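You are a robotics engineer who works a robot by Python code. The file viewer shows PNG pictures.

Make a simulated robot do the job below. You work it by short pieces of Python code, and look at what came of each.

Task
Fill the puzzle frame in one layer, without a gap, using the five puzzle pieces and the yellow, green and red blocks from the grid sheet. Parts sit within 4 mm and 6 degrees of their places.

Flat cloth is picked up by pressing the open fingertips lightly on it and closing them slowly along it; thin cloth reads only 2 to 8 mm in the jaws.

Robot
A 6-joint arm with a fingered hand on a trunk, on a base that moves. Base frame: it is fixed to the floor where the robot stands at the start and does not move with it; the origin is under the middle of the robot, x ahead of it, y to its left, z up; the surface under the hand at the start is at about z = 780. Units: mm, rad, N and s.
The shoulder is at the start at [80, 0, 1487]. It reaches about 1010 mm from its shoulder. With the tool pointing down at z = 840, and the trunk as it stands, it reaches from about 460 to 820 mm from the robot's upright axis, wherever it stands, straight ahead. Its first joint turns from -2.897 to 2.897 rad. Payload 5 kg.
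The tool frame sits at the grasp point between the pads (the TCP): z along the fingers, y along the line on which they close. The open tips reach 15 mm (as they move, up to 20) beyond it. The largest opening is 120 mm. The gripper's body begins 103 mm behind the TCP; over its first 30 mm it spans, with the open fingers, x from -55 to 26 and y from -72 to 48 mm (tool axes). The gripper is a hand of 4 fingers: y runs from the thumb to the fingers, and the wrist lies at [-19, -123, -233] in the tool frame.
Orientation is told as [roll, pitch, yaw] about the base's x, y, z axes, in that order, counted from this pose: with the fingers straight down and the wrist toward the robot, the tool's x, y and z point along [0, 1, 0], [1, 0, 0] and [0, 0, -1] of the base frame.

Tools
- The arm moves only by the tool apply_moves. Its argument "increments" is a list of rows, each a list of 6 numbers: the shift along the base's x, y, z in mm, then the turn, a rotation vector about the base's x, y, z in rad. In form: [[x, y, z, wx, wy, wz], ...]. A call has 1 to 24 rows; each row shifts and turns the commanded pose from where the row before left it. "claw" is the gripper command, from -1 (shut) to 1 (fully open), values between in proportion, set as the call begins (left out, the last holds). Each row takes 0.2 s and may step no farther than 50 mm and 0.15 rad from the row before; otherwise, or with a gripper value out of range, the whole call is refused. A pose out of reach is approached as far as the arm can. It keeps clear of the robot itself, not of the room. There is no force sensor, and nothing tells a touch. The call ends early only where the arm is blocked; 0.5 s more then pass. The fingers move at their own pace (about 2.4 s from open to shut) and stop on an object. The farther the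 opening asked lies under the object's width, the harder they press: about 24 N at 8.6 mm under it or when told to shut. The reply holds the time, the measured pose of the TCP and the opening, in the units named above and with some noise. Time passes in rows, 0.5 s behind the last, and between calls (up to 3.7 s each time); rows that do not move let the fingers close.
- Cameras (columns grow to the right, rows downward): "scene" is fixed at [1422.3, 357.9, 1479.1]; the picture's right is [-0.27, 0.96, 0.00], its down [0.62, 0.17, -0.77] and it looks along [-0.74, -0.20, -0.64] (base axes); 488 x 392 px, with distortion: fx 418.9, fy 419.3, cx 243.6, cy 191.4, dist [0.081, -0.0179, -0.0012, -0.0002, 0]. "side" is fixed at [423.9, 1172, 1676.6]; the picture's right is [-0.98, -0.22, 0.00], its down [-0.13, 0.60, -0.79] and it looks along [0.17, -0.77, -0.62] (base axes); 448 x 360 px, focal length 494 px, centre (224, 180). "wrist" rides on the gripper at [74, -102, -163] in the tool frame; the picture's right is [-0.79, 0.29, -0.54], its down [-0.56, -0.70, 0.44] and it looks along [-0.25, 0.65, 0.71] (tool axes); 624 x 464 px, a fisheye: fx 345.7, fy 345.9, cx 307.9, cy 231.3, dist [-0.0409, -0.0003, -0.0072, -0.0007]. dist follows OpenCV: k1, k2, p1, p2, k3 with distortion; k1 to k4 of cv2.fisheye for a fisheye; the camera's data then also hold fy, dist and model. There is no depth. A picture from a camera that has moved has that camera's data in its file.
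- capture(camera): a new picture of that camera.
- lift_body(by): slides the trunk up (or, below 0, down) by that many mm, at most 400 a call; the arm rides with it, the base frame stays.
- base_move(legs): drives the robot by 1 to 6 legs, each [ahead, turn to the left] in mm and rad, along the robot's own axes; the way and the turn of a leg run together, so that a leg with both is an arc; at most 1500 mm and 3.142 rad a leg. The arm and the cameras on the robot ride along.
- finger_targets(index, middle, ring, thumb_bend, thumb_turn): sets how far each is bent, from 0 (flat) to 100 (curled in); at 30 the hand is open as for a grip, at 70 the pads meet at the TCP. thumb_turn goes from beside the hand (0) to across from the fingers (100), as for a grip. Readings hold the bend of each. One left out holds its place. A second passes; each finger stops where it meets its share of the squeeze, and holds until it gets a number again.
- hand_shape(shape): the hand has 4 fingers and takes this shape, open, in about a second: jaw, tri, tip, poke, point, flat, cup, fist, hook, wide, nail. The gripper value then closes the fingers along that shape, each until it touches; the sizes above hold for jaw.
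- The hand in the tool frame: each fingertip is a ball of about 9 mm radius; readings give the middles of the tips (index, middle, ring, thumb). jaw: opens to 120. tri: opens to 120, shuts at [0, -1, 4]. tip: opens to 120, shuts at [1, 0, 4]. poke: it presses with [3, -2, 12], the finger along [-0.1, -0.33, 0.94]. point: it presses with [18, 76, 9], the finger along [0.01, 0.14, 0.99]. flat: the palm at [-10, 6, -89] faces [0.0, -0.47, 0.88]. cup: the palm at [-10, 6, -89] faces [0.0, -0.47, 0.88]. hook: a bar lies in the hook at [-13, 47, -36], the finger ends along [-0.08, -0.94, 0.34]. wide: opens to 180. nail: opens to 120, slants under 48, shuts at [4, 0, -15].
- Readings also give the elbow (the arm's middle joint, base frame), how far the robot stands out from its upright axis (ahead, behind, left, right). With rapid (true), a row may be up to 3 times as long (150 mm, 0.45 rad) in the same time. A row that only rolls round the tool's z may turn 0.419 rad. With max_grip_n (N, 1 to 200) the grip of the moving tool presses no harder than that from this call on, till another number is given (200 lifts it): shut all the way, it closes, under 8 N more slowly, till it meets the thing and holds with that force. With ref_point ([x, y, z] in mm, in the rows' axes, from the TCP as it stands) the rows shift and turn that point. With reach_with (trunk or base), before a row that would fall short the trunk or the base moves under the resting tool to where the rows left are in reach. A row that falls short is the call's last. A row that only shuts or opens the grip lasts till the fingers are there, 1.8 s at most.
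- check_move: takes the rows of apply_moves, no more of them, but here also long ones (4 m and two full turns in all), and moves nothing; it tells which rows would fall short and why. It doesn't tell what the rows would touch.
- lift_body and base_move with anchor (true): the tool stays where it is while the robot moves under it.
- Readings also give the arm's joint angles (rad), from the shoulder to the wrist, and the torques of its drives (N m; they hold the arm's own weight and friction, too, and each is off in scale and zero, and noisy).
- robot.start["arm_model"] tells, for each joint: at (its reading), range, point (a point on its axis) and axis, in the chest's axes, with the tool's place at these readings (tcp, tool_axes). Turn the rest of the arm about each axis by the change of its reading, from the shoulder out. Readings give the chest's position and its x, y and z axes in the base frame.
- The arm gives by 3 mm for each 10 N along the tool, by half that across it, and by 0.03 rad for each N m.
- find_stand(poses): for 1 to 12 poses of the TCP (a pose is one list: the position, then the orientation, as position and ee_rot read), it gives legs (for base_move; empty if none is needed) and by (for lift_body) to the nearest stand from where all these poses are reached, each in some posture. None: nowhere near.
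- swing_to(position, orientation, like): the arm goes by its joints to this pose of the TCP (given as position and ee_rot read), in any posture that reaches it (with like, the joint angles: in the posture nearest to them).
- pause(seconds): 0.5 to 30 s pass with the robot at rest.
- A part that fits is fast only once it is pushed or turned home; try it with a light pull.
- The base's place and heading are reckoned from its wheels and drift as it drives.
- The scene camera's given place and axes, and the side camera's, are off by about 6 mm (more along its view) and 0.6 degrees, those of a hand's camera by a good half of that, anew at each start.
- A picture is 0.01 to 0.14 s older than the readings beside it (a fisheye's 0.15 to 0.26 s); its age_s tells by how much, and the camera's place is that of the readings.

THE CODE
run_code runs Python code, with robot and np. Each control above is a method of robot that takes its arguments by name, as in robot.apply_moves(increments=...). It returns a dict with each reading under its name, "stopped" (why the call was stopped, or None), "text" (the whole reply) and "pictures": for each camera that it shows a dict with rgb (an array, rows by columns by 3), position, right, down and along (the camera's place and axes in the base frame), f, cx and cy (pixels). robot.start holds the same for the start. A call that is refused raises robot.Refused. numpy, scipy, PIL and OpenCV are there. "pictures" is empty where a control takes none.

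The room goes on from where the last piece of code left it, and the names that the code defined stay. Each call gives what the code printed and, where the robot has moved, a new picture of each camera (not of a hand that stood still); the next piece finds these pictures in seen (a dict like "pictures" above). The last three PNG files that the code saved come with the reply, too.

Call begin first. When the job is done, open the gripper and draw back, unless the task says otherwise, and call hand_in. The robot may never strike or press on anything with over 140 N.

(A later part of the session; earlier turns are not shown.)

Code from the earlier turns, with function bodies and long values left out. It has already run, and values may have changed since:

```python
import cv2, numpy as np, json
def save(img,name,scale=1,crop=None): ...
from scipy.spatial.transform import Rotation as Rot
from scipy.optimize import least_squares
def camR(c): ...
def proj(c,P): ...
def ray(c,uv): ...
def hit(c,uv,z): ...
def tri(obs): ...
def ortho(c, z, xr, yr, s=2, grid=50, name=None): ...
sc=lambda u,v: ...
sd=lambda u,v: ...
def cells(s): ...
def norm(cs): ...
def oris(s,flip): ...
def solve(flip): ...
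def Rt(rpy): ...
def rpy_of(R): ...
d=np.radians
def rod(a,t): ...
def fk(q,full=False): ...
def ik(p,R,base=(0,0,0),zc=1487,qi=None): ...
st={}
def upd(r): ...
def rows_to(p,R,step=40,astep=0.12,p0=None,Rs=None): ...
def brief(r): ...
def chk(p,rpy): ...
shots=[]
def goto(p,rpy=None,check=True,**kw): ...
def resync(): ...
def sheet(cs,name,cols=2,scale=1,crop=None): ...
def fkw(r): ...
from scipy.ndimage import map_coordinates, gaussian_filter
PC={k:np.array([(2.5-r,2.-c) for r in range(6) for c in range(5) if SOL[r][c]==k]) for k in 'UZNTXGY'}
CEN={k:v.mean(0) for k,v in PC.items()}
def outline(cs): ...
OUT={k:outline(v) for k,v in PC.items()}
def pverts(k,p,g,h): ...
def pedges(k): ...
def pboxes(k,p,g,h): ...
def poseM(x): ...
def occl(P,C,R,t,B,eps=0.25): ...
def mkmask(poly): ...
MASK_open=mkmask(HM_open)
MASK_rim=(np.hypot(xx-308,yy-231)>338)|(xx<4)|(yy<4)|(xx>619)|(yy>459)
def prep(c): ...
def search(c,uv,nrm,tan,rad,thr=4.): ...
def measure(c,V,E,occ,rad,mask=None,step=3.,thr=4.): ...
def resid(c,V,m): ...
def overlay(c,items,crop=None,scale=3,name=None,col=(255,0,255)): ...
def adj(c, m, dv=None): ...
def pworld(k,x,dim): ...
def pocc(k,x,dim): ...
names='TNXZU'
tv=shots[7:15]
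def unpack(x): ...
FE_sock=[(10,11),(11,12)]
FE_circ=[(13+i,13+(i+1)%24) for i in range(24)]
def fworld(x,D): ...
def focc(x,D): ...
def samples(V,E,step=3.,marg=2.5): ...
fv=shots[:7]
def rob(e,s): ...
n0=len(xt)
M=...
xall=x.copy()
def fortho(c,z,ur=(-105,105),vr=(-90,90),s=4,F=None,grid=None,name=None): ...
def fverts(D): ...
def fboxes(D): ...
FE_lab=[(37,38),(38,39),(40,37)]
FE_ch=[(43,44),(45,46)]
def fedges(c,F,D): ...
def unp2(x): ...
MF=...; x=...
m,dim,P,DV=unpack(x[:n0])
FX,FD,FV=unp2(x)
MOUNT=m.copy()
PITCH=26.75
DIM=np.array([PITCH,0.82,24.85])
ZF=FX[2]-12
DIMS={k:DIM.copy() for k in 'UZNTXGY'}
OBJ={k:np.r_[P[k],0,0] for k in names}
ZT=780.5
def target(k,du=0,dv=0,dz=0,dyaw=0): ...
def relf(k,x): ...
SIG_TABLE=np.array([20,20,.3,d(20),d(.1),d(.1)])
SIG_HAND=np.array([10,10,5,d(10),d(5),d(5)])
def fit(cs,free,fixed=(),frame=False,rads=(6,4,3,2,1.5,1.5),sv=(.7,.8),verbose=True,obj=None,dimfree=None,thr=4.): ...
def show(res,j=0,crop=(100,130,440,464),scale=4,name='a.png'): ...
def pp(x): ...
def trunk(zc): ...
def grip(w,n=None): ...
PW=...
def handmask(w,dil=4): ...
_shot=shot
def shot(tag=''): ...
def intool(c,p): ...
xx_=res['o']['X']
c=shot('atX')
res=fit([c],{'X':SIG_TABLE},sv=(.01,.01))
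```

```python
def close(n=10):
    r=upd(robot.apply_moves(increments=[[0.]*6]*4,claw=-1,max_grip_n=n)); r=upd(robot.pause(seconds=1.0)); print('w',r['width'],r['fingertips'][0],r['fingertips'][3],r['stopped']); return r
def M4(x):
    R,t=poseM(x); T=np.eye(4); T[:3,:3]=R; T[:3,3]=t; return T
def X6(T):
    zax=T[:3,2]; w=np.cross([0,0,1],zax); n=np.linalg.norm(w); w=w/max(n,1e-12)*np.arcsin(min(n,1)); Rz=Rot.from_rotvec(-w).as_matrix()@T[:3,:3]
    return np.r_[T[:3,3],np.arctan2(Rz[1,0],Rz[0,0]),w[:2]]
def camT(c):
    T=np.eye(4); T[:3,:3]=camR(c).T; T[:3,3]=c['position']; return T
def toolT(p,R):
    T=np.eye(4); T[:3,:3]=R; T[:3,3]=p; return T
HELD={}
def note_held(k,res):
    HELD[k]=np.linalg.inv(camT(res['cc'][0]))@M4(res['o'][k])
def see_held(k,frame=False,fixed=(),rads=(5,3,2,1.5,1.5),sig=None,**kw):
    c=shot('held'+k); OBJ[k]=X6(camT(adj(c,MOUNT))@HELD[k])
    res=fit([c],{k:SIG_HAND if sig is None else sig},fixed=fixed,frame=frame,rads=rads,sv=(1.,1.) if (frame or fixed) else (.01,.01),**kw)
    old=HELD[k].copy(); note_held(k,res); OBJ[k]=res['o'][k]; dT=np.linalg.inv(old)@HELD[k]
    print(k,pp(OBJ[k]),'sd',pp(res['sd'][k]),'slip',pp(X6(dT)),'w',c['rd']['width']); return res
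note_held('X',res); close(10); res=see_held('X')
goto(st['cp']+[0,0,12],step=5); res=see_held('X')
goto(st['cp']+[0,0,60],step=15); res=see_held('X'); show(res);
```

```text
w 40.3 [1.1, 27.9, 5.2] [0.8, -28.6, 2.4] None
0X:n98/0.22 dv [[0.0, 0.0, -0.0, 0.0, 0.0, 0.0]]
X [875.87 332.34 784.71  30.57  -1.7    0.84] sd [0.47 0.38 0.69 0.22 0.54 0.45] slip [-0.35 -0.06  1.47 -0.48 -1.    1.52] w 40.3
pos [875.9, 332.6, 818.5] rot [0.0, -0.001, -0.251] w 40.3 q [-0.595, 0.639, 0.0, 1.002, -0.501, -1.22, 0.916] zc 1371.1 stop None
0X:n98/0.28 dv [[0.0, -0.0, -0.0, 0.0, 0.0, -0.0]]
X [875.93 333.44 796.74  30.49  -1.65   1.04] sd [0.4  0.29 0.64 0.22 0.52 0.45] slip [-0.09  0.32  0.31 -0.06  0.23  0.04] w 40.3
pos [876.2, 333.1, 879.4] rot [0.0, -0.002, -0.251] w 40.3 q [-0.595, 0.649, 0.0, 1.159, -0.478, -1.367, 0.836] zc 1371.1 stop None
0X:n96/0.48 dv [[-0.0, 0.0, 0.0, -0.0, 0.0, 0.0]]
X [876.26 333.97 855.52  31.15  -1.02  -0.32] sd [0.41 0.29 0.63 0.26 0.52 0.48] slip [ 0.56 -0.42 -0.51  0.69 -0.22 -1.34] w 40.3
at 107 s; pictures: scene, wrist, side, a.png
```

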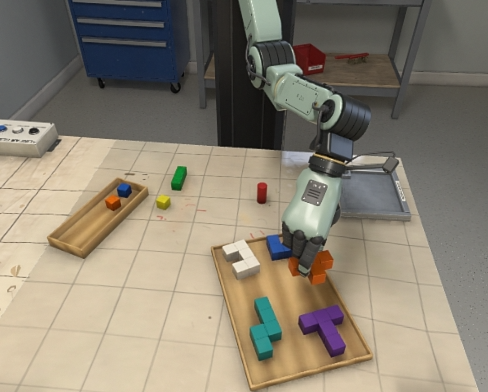

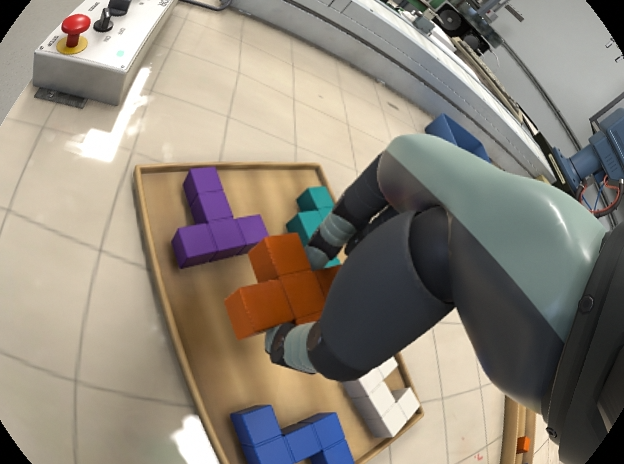

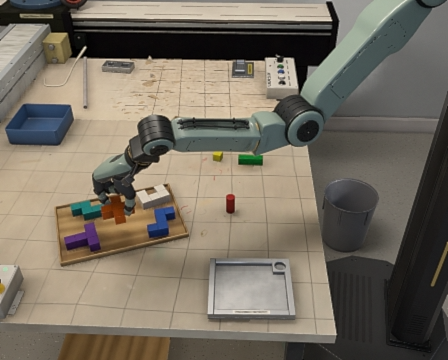

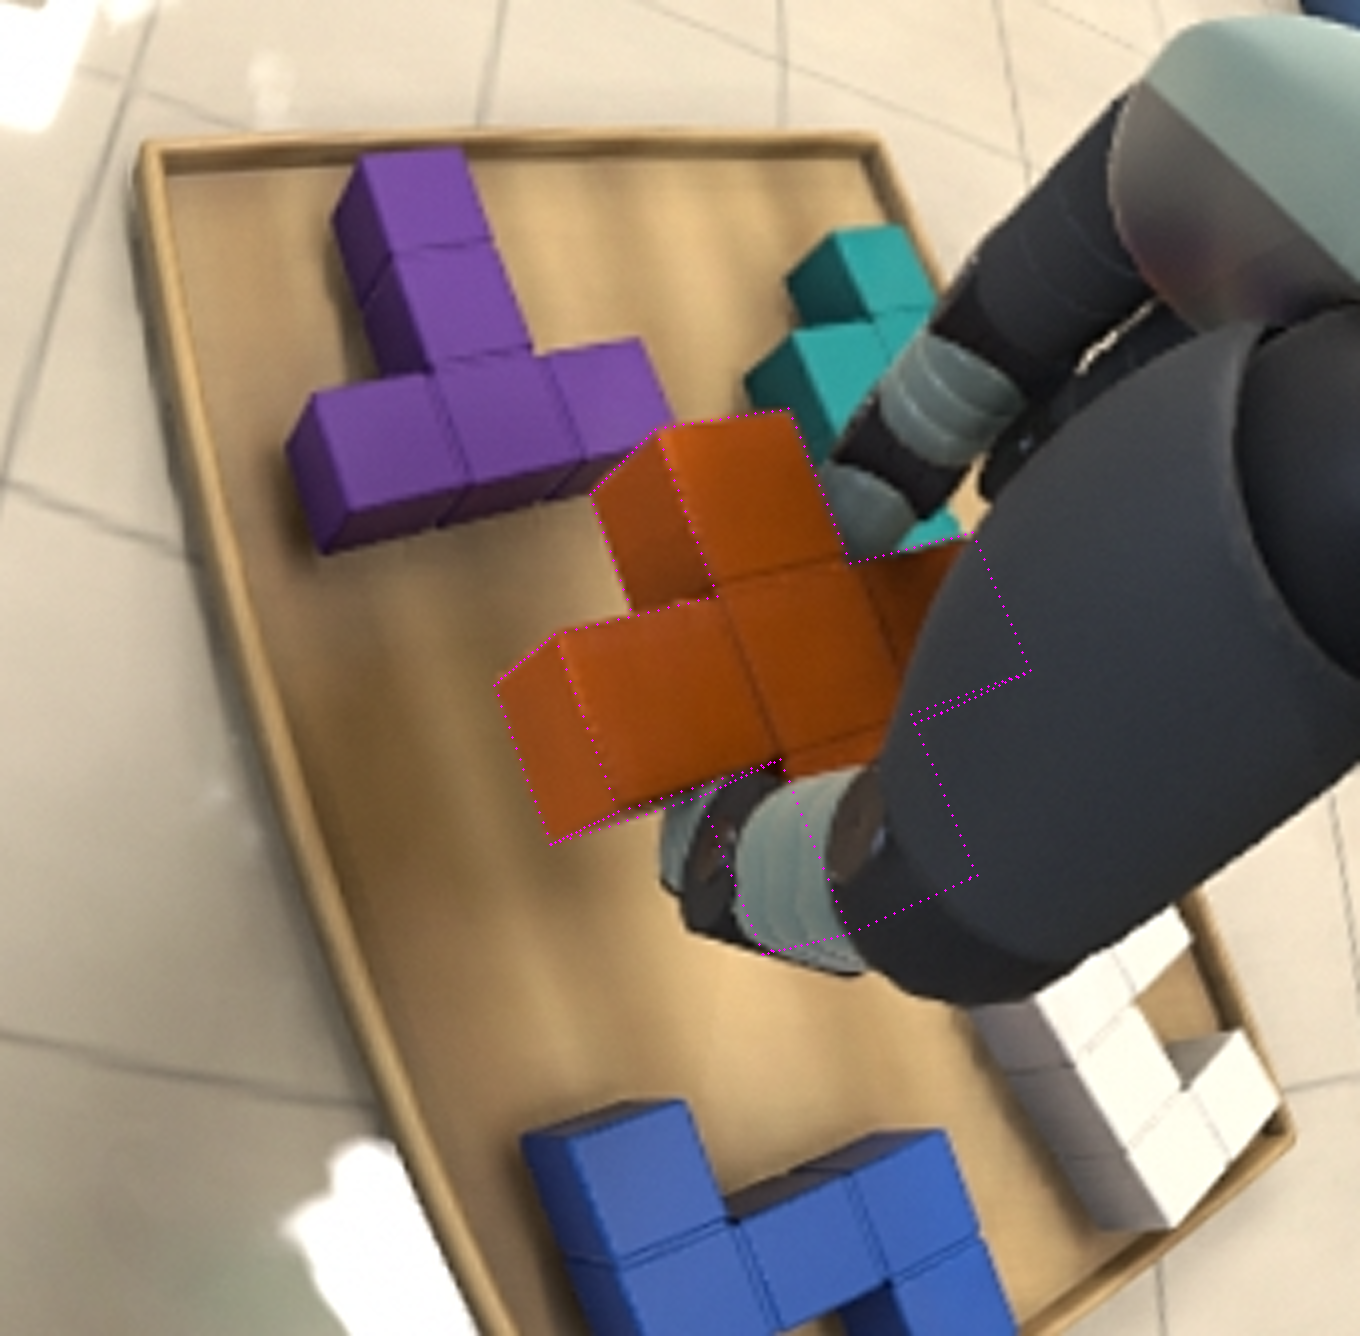

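```python
def move_piece(k,goal,tilt=0.,**kw):
    cur=OBJ[k]; dy=goal[3]-cur[3]
    if kw.pop('wrap',True):
        sym=d({'X':90,'Y':90,'Z':180,'G':180}.get(k,360)); dy=(dy+sym/2)%sym-sym/2
    Rd=rod([0,0,1],dy)@Rot.from_rotvec(np.r_[-tilt*cur[4:6],0]).as_matrix()
    p=goal[:3]+Rd@(st['cp']-cur[:3]); r=goto(p,Rd@st['cR'],**kw)
    OBJ[k]=X6(toolT(goal[:3],Rd@poseM(cur)[0])); return r
goto([760,320,900],[0,0,d(10)]); trunk(1460); res=see_held('X')
g=target('X',du=3,dv=3,dz=70); g[3]+=d(90); move_piece('X',g,wrap=False)
res=see_held('X',frame=True); print(relf('X',OBJ['X']))
move_piece('X',target('X',du=3,dv=3,dz=22),step=15)
res=see_held('X',frame=True); print(relf('X',OBJ['X'])); show(res,crop=(60,80,420,440));
```

```text
pos [761.2, 319.1, 899.1] rot [-0.005, -0.004, 0.167] w 40.3 q [-0.614, 0.342, 0.0, 1.74, -0.269, -1.487, 0.386] zc 1372.0 stop None
trunk [161.3, -0.8, 1455.4] None [ 0.7 -1.3 -1. ]
0X:n94/0.40 dv [[0.0, 0.0, -0.0, 0.0, -0.0, -0.0]]
X [759.5  319.65 878.13  54.77  -1.39  -0.08] sd [0.43 0.16 0.59 0.21 0.5  0.48] slip [-0.35  0.36  0.44 -0.23  0.41  0.74] w 40.3
pos [493.1, 408.6, 878.8] rot [0.002, -0.002, 0.982] w 40.3 q [-0.977, -0.044, 0.0, 1.918, 0.005, -1.229, -0.005] zc 1455.4 stop None
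0X:n92/0.38 0F:n257/0.39 dv [[0.1, -1.0, -0.4, -0.3, -0.2, 0.1]]
X [494.72 408.99 856.15 101.7   -0.46  -1.12] sd [0.42 0.31 0.61 0.22 0.48 0.6 ] slip [ 0.37 -0.57 -0.81  0.28 -0.45 -0.21] w 40.3
[ 4.559  4.624 68.893  0.141 -0.679 -1.006]
pos [493.3, 405.8, 832.5] rot [0.002, -0.001, 0.98] w 40.3 q [-0.972, -0.063, 0.0, 1.801, 0.009, -1.093, -0.01] zc 1455.4 stop None
0X:n98/0.27 0F:n211/0.45 dv [[1.1, -1.0, -0.5, -0.4, 0.4, -1.0]]
X [493.6  405.97 810.25 101.62  -0.61  -1.22] sd [0.53 0.38 0.73 0.22 0.52 0.51] slip [-0.24  0.34  0.59 -0.1  -0.    0.21] w 40.3
[ 2.86   1.893 22.998  0.058 -0.839 -1.072]
at 115 s; pictures: scene, wrist, side, a.png
```

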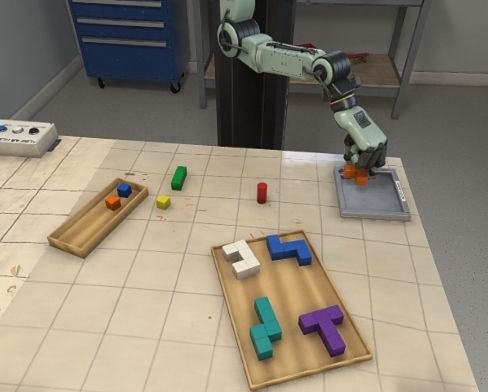

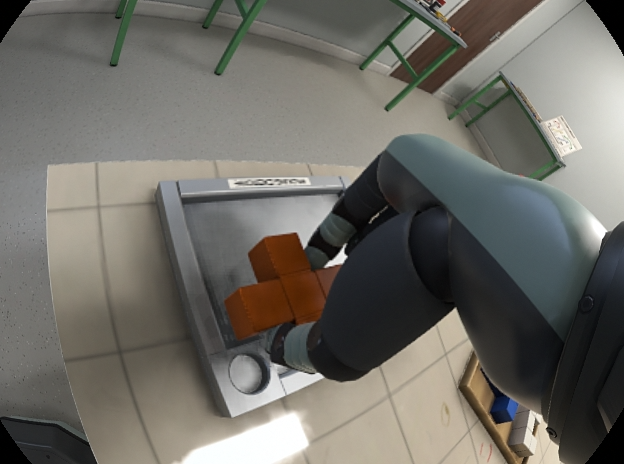

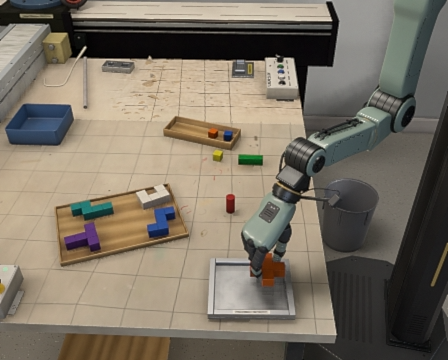

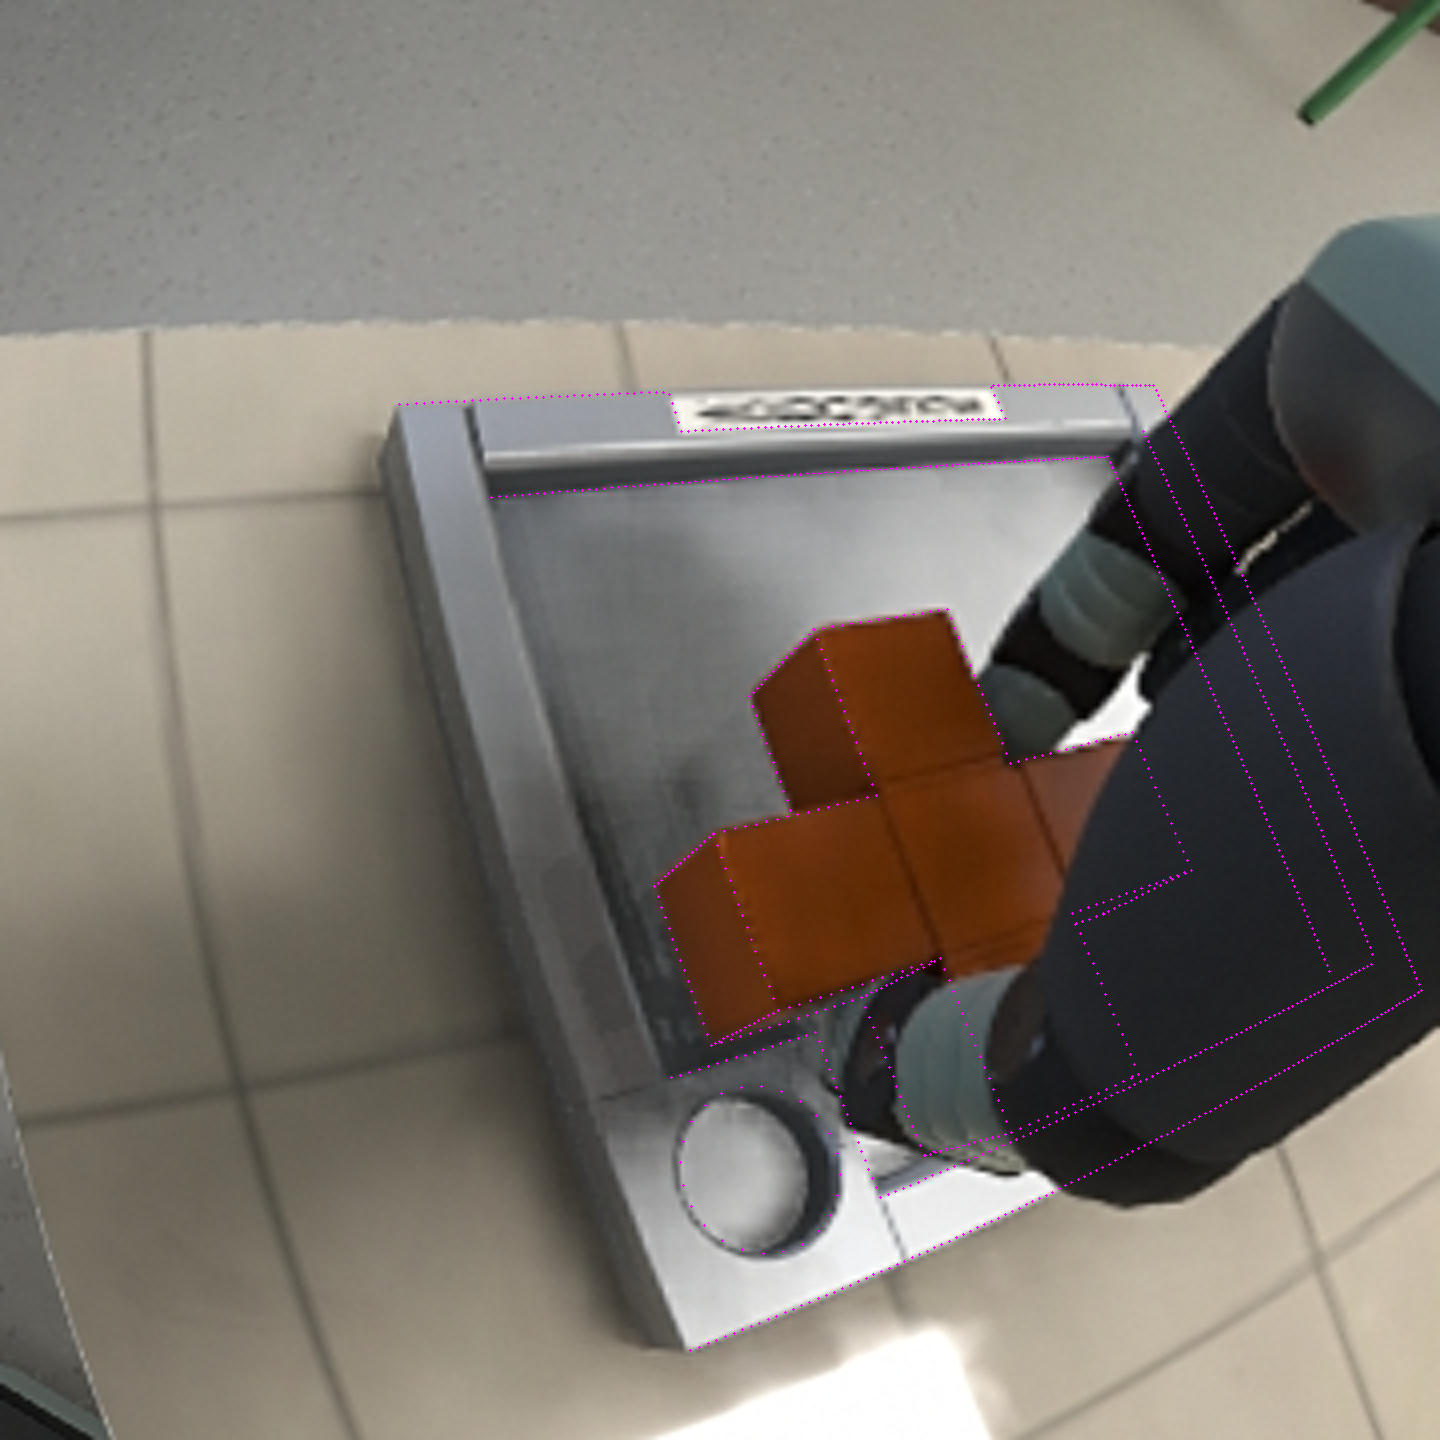

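```python
def fedges(c,F,D):
    R,t=poseM(F); C=(c['position']-t)@R; E=list(FE_lab)+FE_sock+FE_ch; k=0.15*C[2]
    if not(D[0]+3<C[0]<D[0]+k): E+=[(0,1)]
    if not(D[1]+3<-C[1]<D[1]+k): E+=[(1,2)]
    if not(D[0]+3<-C[0]<D[0]+k): E+=[(2,3)]
    if not(D[1]+3<C[1]<D[1]+k): E+=[(3,41),(42,0)]
    if C[0]<D[2]-k: E+=[(4,5)]
    if C[1]>-D[3]+k: E+=[(5,6)]
    if C[0]>-D[2]+k: E+=[(8,9)]
    if C[1]<D[3]-k: E+=[(9,4)]
    return E
def look(k,fixed=(),**kw):
    global res
    res=see_held(k,frame=True,fixed=fixed,**kw); print('   REL',k,relf(k,OBJ[k]).round(2)); return relf(k,OBJ[k])
look('X')
move_piece('X',target('X',du=2.5,dv=2.5,dz=14),step=5); look('X')
move_piece('X',target('X',du=2.5,dv=2.5,dz=3),step=4); look('X'); show(res,crop=(60,80,420,440));
```

```text
0X:n98/0.26 0F:n291/0.39 dv [[1.6, -0.9, -0.6, -0.4, 0.4, -0.9]]
X [494.02 406.08 810.2  101.62  -0.6   -1.19] sd [0.4  0.38 0.73 0.22 0.51 0.52] slip [ 0.01 -0.01 -0.06 -0.    0.02 -0.02] w 40.3
   REL X [ 3.29  1.91 22.94  0.06 -0.82 -1.04]
pos [491.7, 406.8, 823.9] rot [0.002, -0.001, 0.98] w 40.4 q [-0.977, -0.065, 0.0, 1.777, 0.005, -1.065, -0.003] zc 1455.4 stop None
0X:n98/0.27 0F:n276/0.42 dv [[0.7, -0.5, 0.5, -0.0, -0.1, 0.0]]
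X [492.7  406.62 800.51 102.42  -0.28  -1.69] sd [0.44 0.43 0.82 0.25 0.6  0.6 ] slip [-0.23 -0.07 -0.32  0.79 -0.62 -0.21] w 40.4
   REL X [ 2.11  2.71 13.25  0.86 -0.62 -1.6 ]
pos [492.2, 406.4, 814.9] rot [-0.001, 0.001, 0.969] w 38.2 q [-0.984, -0.065, 0.0, 1.751, -0.012, -1.042, 0.016] zc 1455.4 stop None
0X:n89/0.28 0F:n258/0.26 dv [[0.3, -0.7, -0.7, -0.5, -0.0, 0.7]]
X [492.51 405.49 791.77 100.66  -1.08  -1.92] sd [0.54 0.41 0.8  0.25 0.53 0.53] slip [-0.51  0.26 -0.07 -1.02  0.    0.53] w 38.2
   REL X [ 1.69  1.64  4.52 -0.9  -1.44 -1.66]
at 119 s; pictures: scene, wrist, side, a.png
```

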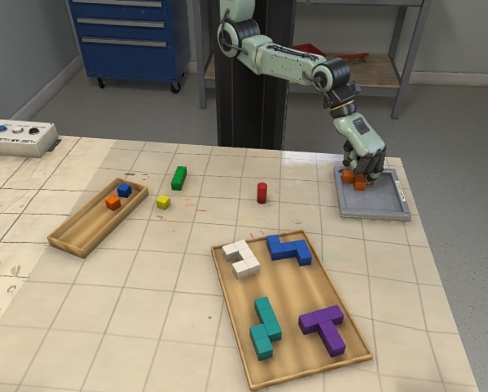

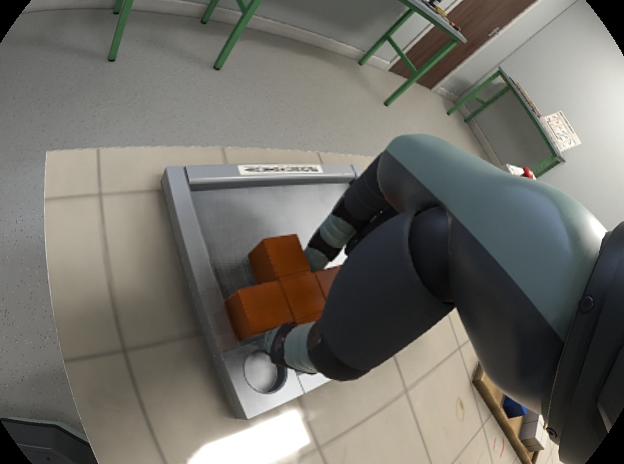

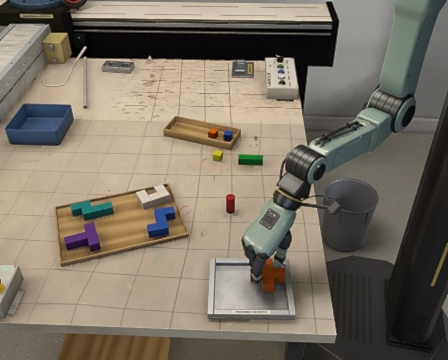

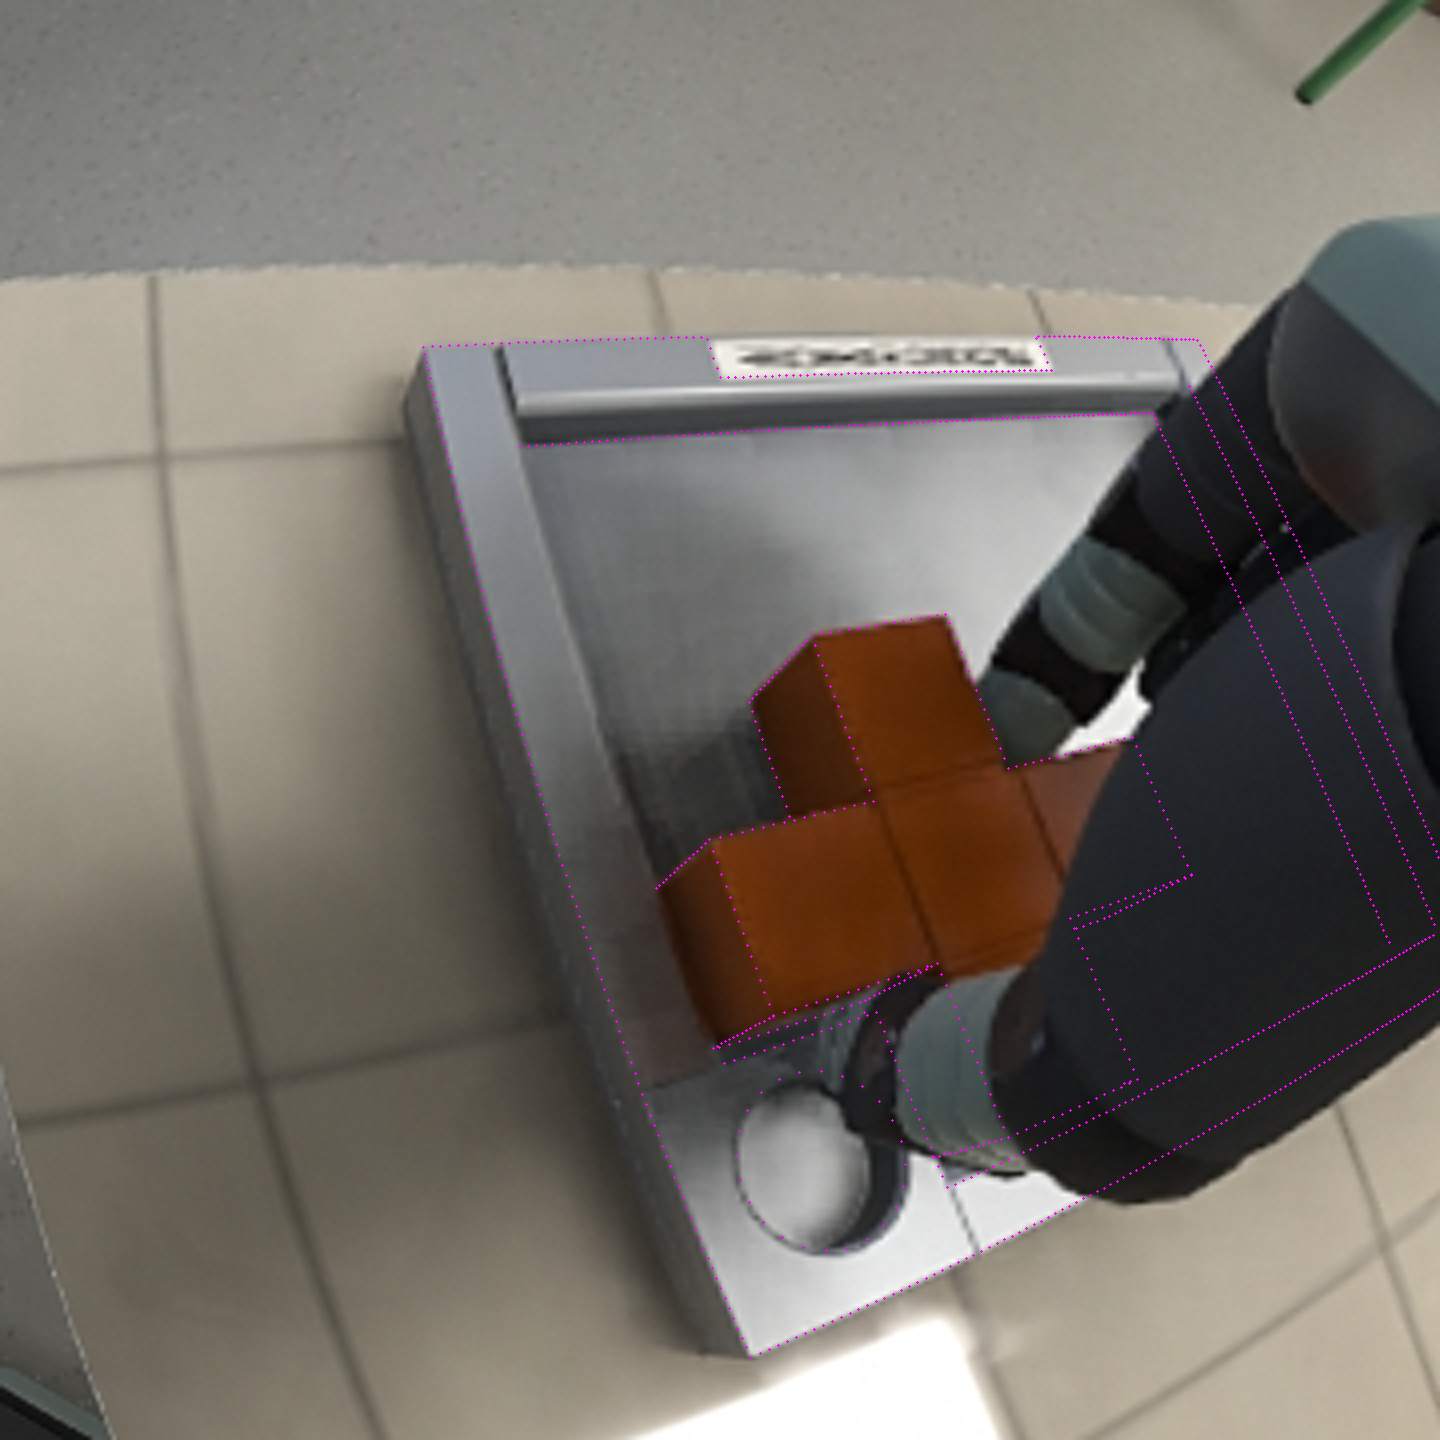

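```python
def seams(k):
    out=[]
    if k in 'GY': return out
    cs=PC[k]
    for i,a in enumerate(cs):
        for b in cs[i+1:]:
            if abs(np.linalg.norm(a-b)-1)<.01:
                mid=(a+b)/2; n=np.array([-(b-a)[1],(b-a)[0]]); out+=[mid-n*.47,mid+n*.47]
    return out
SEAM={k:np.array(seams(k)).reshape(-1,2) for k in PC}
def pverts(k,p,g,h):
    v,N=OUT[k]; xy=(v-CEN[k])*p-N*g; n=len(xy); s=(SEAM[k]-CEN[k])*p
    return np.r_[np.c_[xy,np.full(n,h)],np.c_[xy,np.zeros(n)],np.c_[s,np.full(len(s),h)]]
def pedges(k):
    n=len(OUT[k][0]); return [(i,(i+1)%n) for i in range(n)]+[(n+i,n+(i+1)%n) for i in range(n)]+[(i,i+n) for i in range(n)]+[(2*n+i,2*n+i+1,'s') for i in range(0,len(SEAM[k]),2)]
def samples(V,E,step=3.,marg=2.5,kind=False):
    I=[]
    for e in E:
        a,b=e[:2]; s=len(e)>2; L=np.linalg.norm(V[a]-V[b])
        if L<6: I.append((a,b,.5,s)); continue
        n=max(1,int((L-2*marg)/step))
        for t in np.linspace(marg/L,1-marg/L,n): I.append((a,b,t,s))
    I=np.array(I,float); r=(I[:,0].astype(int),I[:,1].astype(int),I[:,2:3])
    return r+(I[:,3]>0,) if kind else r
def ridge(c,uv,nrm,tan,rad):
    im=np.log(prep(c).sum(2)+20); s=np.arange(-rad-4,rad+4.01,0.25); prof=0
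    for o in (-2,-1,0,1,2):
        Q=uv[:,None]+nrm[:,None]*s[None,:,None]+tan[:,None]*o; prof=prof+map_coordinates(im,[Q[...,1],Q[...,0]],order=1,mode='nearest')/5
    g=gaussian_filter(prof,(0,4.5),order=(0,2),mode='nearest')*400; g=g[:,12:-12]; s=s[12:-12]
    i=np.clip((g*np.exp(-0.5*(s/rad)**2)).argmax(1),1,len(s)-2); n=np.arange(len(i)); a=g[n,i-1]-2*g[n,i]+g[n,i+1]; b=(g[n,i+1]-g[n,i-1])/2
    return s[i]+.25*np.clip(-b/np.minimum(a,-1e-9),-2,2),g[n,i]*30,g[n,i]>0.12
from scipy.spatial import cKDTree
def measure(c,V,E,occ,rad,mask=None,step=3.,thr=4.):
    a,b,t,sm=samples(V,E,step,kind=True); P=V[a]*(1-t)+V[b]*t; ok=np.ones(len(P),bool)
    for R,tt,B in occ: ok&=~occl(P,c['position'],R,tt,B)
    uv=proj(c,P); D=V[b]-V[a]; D/=np.linalg.norm(D,axis=1)[:,None]; tan=proj(c,P+D*.5)-uv; ln=np.linalg.norm(tan,axis=1); tan/=np.maximum(ln,1e-9)[:,None]
    H,W=c['rgb'].shape[:2]
    ok&=(uv[:,0]>3)&(uv[:,0]<W-4)&(uv[:,1]>3)&(uv[:,1]<H-4)
    if c.get('model')=='fisheye':
        ok&=ln>0.15
        m=MASK_rim|(c.get('mask',MASK_open) if mask is None else mask); ii=np.clip(np.round(uv).astype(int),0,[W-1,H-1]); ok&=~m[ii[:,1],ii[:,0]]
    if ok.sum()==0: return None
    a,b,t,uv,tan,sm=a[ok],b[ok],t[ok],uv[ok],tan[ok],sm[ok]; nrm=np.c_[-tan[:,1],tan[:,0]]
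    off,g,good=search(c,uv,nrm,tan,rad,thr)
    if sm.any(): off[sm],g[sm],good[sm]=ridge(c,uv[sm],nrm[sm],tan[sm],rad)
    w=np.clip(g/25,0.25,1); w[sm]=np.clip(w[sm],.25,.6)
    if len(V)!=51 and c.get('model')=='fisheye':
        eid=a*100+b
        for i,j in cKDTree(uv).query_pairs(3.2):
            if eid[i]!=eid[j] and abs(tan[i]@tan[j])>.85: good[i]=good[j]=False
    if good.sum()==0: return None
    return dict(a=a[good],b=b[good],t=t[good],uv=(uv+nrm*off[:,None])[good],n=nrm[good],w=w[good])
# re-evaluate the in-hand pose over all pictures taken while X was held
for c in [s for s in shots if s['tag']=='heldX']:
    o={'X':X6(camT(adj(c,MOUNT))@HELD['X'])}
    r_=fit([c],{'X':SIG_HAND},obj=o,sv=(.01,.01),rads=(4,3,2,1.5,1.5),verbose=False); T=np.linalg.inv(HELD['X'])@np.linalg.inv(camT(r_['cc'][0]))@M4(r_['o']['X']); print(pp(X6(T)),pp(r_['sd']['X']))
```

```text
[ 0.33 -0.48  0.85 -0.16  0.29  1.08] [0.58 0.41 0.79 0.25 0.54 0.52]
[ 0.07  0.29  1.47 -0.38  0.91  1.11] [0.52 0.31 0.78 0.23 0.54 0.53]
[ 0.75 -0.62  0.4   0.2   0.56  0.35] [0.53 0.32 0.8  0.26 0.55 0.49]
[ 0.5   0.26  1.04  0.15  1.81 -0.06] [0.56 0.17 0.79 0.21 0.58 0.46]
[0.4  0.35 1.23 0.23 1.83 0.25] [0.4  0.4  0.77 0.21 0.51 0.62]
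[-0.01  0.7   2.2   0.16  1.17  0.68] [0.44 0.45 0.85 0.22 0.57 0.56]
[0.07 0.56 1.95 0.17 1.18 0.71] [0.44 0.46 0.86 0.22 0.56 0.57]
[-0.53  0.81  2.39  1.02  0.5   1.01] [0.5  0.54 0.99 0.25 0.69 0.65]
[-0.78  0.77  1.82  0.04  0.21  1.17] [0.63 0.55 1.02 0.24 0.64 0.53]
at 119 s; pictures: none, as the robot has not moved
```

```python
e=look('X')
g=target('X',du=-0.5,dv=-0.3,dz=2.5); g[3]=OBJ['X'][3]-d(e[3])*0.6; move_piece('X',g,step=1.5); e=look('X')
goto(st['cp']+[0,0,-1.5],step=1.5); e=look('X')
grip(52); res=fit([shot('rel')],{'X':SIG_HAND},frame=True,sv=(1,1),rads=(4,3,2,1.5)); print(relf('X',res['o']['X'])); show(res,crop=(60,80,420,440));
```

```text
0X:n100/0.46 0F:n269/0.26 dv [[0.3, -0.7, -0.8, -0.4, -0.1, 0.7]]
X [491.85 404.56 793.67 100.68  -2.39  -1.98] sd [0.67 0.56 1.04 0.26 0.62 0.53] slip [-0.83  0.78  1.89  0.04  0.18  1.3 ] w 38.2
   REL X [ 0.86  0.86  6.41 -0.88 -2.74 -1.46]
FAR OFF 6.697678026209013 t: 120.3
position: [491.7, 405.9, 814.6]
ee_rot: [0.0, 0.007, 0.978]
width: 38.2
shape: tip
bend: [57.0, 100.0, 100.0, 57.0, 100.0]
fingertips: [[0.5, 27.5, 5.1], [-10.0, -2.6, -68.4], [-32.7, -4.8, -78.0], [-0.2, -30.4, 2.8]]
joint angles: [-0.981, -0.063, 0.0, 1.749, -0.005, -1.045, 0.003]
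joint torques: [-0.01, 5.93, 0.14, 6.25, -0.17, 0.19, -0.09]
elbow: [248.0, 14.4, 1046.9]
joints allow a turn about the tool's z of: [2.793, -2.967]
trunk travel left (down, up): [-737.0, 103.0]
robot x, y, heading: [163.8, -3.1, 0.003]
stands out: [399.0, 296.0, 462.0, 338.0]
chest position: [161.1, -0.9, 1455.4]
chest axes: [[1.0, -0.0005, 0.0006], [0.0005, 1.0, 0.0005], [-0.0006, -0.0005, 1.0]]
pos [491.7, 405.9, 814.6] rot [0.0, 0.007, 0.978] w 38.2 q [-0.981, -0.063, 0.0, 1.749, -0.005, -1.045, 0.003] zc 1455.4 stop None
0X:n101/0.46 0F:n251/0.40 dv [[0.8, 0.6, -0.0, 0.3, -0.2, -0.2]]
X [491.4  404.21 793.48 101.06  -2.93  -1.5 ] sd [0.67 0.58 1.06 0.26 0.64 0.58] slip [ 0.13 -0.05  0.27 -0.12  0.41  0.22] w 38.2
   REL X [ 0.35  0.61  6.23 -0.5  -3.17 -0.89]
FAR OFF 7.436296319349092 t: 121.3
position: [492.1, 405.2, 814.0]
ee_rot: [-0.002, 0.004, 0.977]
width: 38.1
shape: tip
bend: [57.0, 100.0, 100.0, 57.0, 100.0]
fingertips: [[0.5, 27.5, 5.1], [-10.0, -2.6, -68.4], [-32.7, -4.8, -78.0], [-0.1, -28.9, 3.0]]
joint angles: [-0.983, -0.061, 0.0, 1.747, -0.005, -1.047, 0.005]
joint torques: [-0.25, 5.45, 0.29, 5.05, -0.2, 0.03, -0.06]
elbow: [248.0, 14.4, 1046.9]
joints allow a turn about the tool's z of: [2.793, -2.967]
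trunk travel left (down, up): [-737.0, 103.0]
robot x, y, heading: [163.8, -3.1, 0.003]
stands out: [399.0, 296.0, 462.0, 338.0]
chest position: [161.0, -1.1, 1455.4]
chest axes: [[1.0, -0.0005, 0.0007], [0.0005, 1.0, 0.0007], [-0.0007, -0.0007, 1.0]]
pos [492.1, 405.2, 814.0] rot [-0.002, 0.004, 0.977] w 38.1 q [-0.983, -0.061, 0.0, 1.747, -0.005, -1.047, 0.005] zc 1455.4 stop None
0X:n100/0.43 0F:n265/0.37 dv [[0.9, 0.6, 0.1, 0.3, -0.2, -0.2]]
X [491.25 404.05 793.66 101.08  -3.19  -1.58] sd [0.69 0.59 1.09 0.26 0.66 0.56] slip [-0.09  0.05  0.2   0.01 -0.05  0.22] w 38.1
   REL X [ 0.17  0.48  6.4  -0.48 -3.44 -0.91]
w 53.1 [0.6, 35.2, 5.9] [0.6, -37.2, 3.4] None
0X:n118/0.46 0F:n247/0.42 dv [[0.4, -0.1, 1.3, -0.0, 0.2, -0.3]]
[ 3.207  3.331  0.109 -0.117 -1.705 -1.428]
at 125 s; pictures: scene, wrist, side, a.png
```

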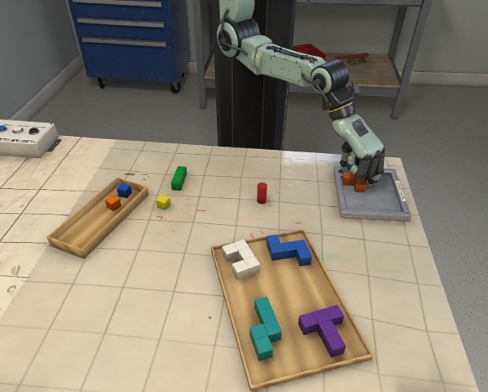

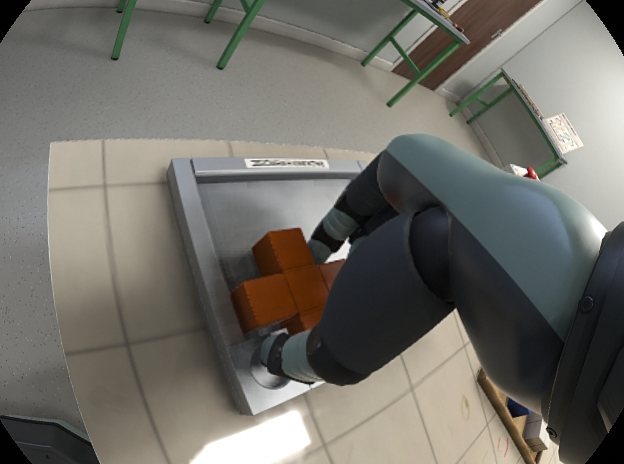

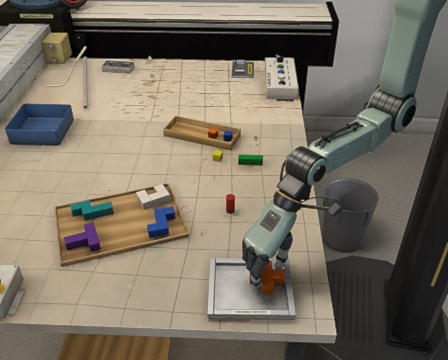

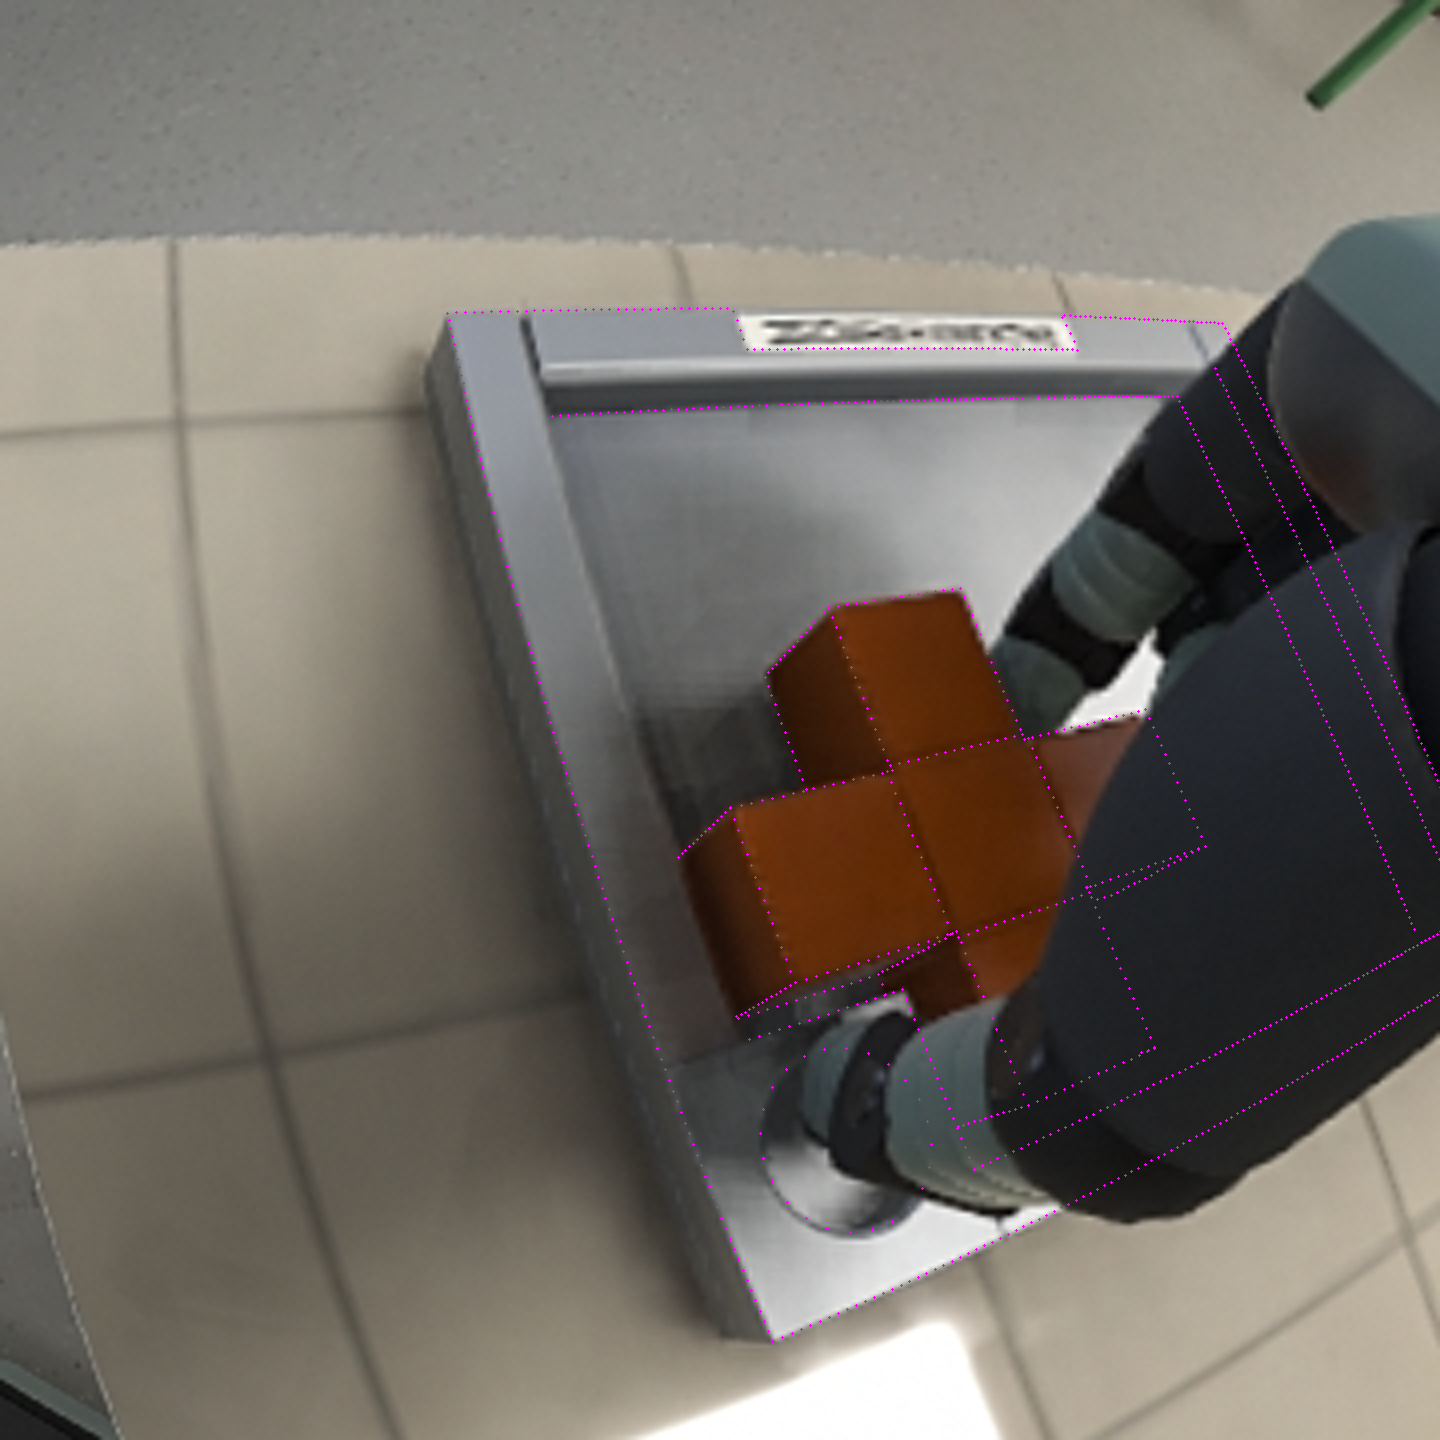

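```python
OBJ['X']=res['o']['X']; OBJ['X'][2]=ZF; OBJ['X'][4:]=0
print(st['p'],st['cp'])
goto(st['cp']+[0,0,25],step=6); goto(st['cp']+[0,0,40],step=20); grip(118)
cal=[]
for p,rpy in [([560,390,880],[0,0,d(50)]),([590,400,900],[d(-20),0,d(30)]),([560,470,900],[d(22),0,d(50)]),([520,400,900],[0,d(22),d(40)]),([640,430,920],[0,d(-22),d(50)]),([600,360,910],[d(-15),d(-15),d(11)])]:
    try:
        goto(p,rpy); cal.append(shot('cal'))
    except RuntimeError as e: print(e)
sheet(cal,'a.png',3)
```

```text
[490.2 402.9 808.1] [492.242 404.293 806.621]
pos [492.2, 404.6, 833.9] rot [-0.001, 0.003, 0.978] w 52.0 q [-0.979, -0.066, 0.0, 1.81, -0.002, -1.1, 0.002] zc 1455.1 stop None
pos [489.7, 406.3, 873.3] rot [-0.001, 0.003, 0.978] w 52.0 q [-0.983, -0.054, 0.0, 1.913, -0.003, -1.215, 0.003] zc 1455.1 stop None
w 115.9 [0.2, 66.0, 4.1] [0.6, -68.7, 3.0] None
pos [560.1, 392.1, 881.5] rot [0.007, 0.004, 0.879] w 115.9 q [-0.841, 0.021, 0.0, 1.855, 0.03, -1.236, -0.035] zc 1455.1 stop None
pos [589.5, 400.6, 901.2] rot [-0.344, 0.002, 0.521] w 115.9 q [-1.079, 0.178, 0.0, 1.698, -0.586, -1.443, 0.384] zc 1455.1 stop None
pos [559.2, 470.7, 900.0] rot [0.39, 0.001, 0.875] w 115.9 q [-0.768, 0.169, 0.0, 1.656, 0.405, -1.201, -0.002] zc 1454.6 stop None
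pos [520.6, 399.7, 901.5] rot [0.002, 0.383, 0.697] w 115.9 q [-0.937, 0.227, 0.0, 1.744, -0.061, -1.716, 0.225] zc 1454.6 stop None
pos [639.9, 430.9, 920.7] rot [0.0, -0.385, 0.875] w 115.8 q [-0.752, 0.024, 0.0, 1.784, 0.148, -0.789, -0.169] zc 1454.6 stop None
pos [598.6, 361.5, 910.9] rot [-0.257, -0.263, 0.197] w 115.8 q [-1.127, 0.072, 0.0, 1.758, -0.857, -1.426, 0.822] zc 1454.6 stop None
at 143 s; pictures: scene, wrist, side, a.png
```

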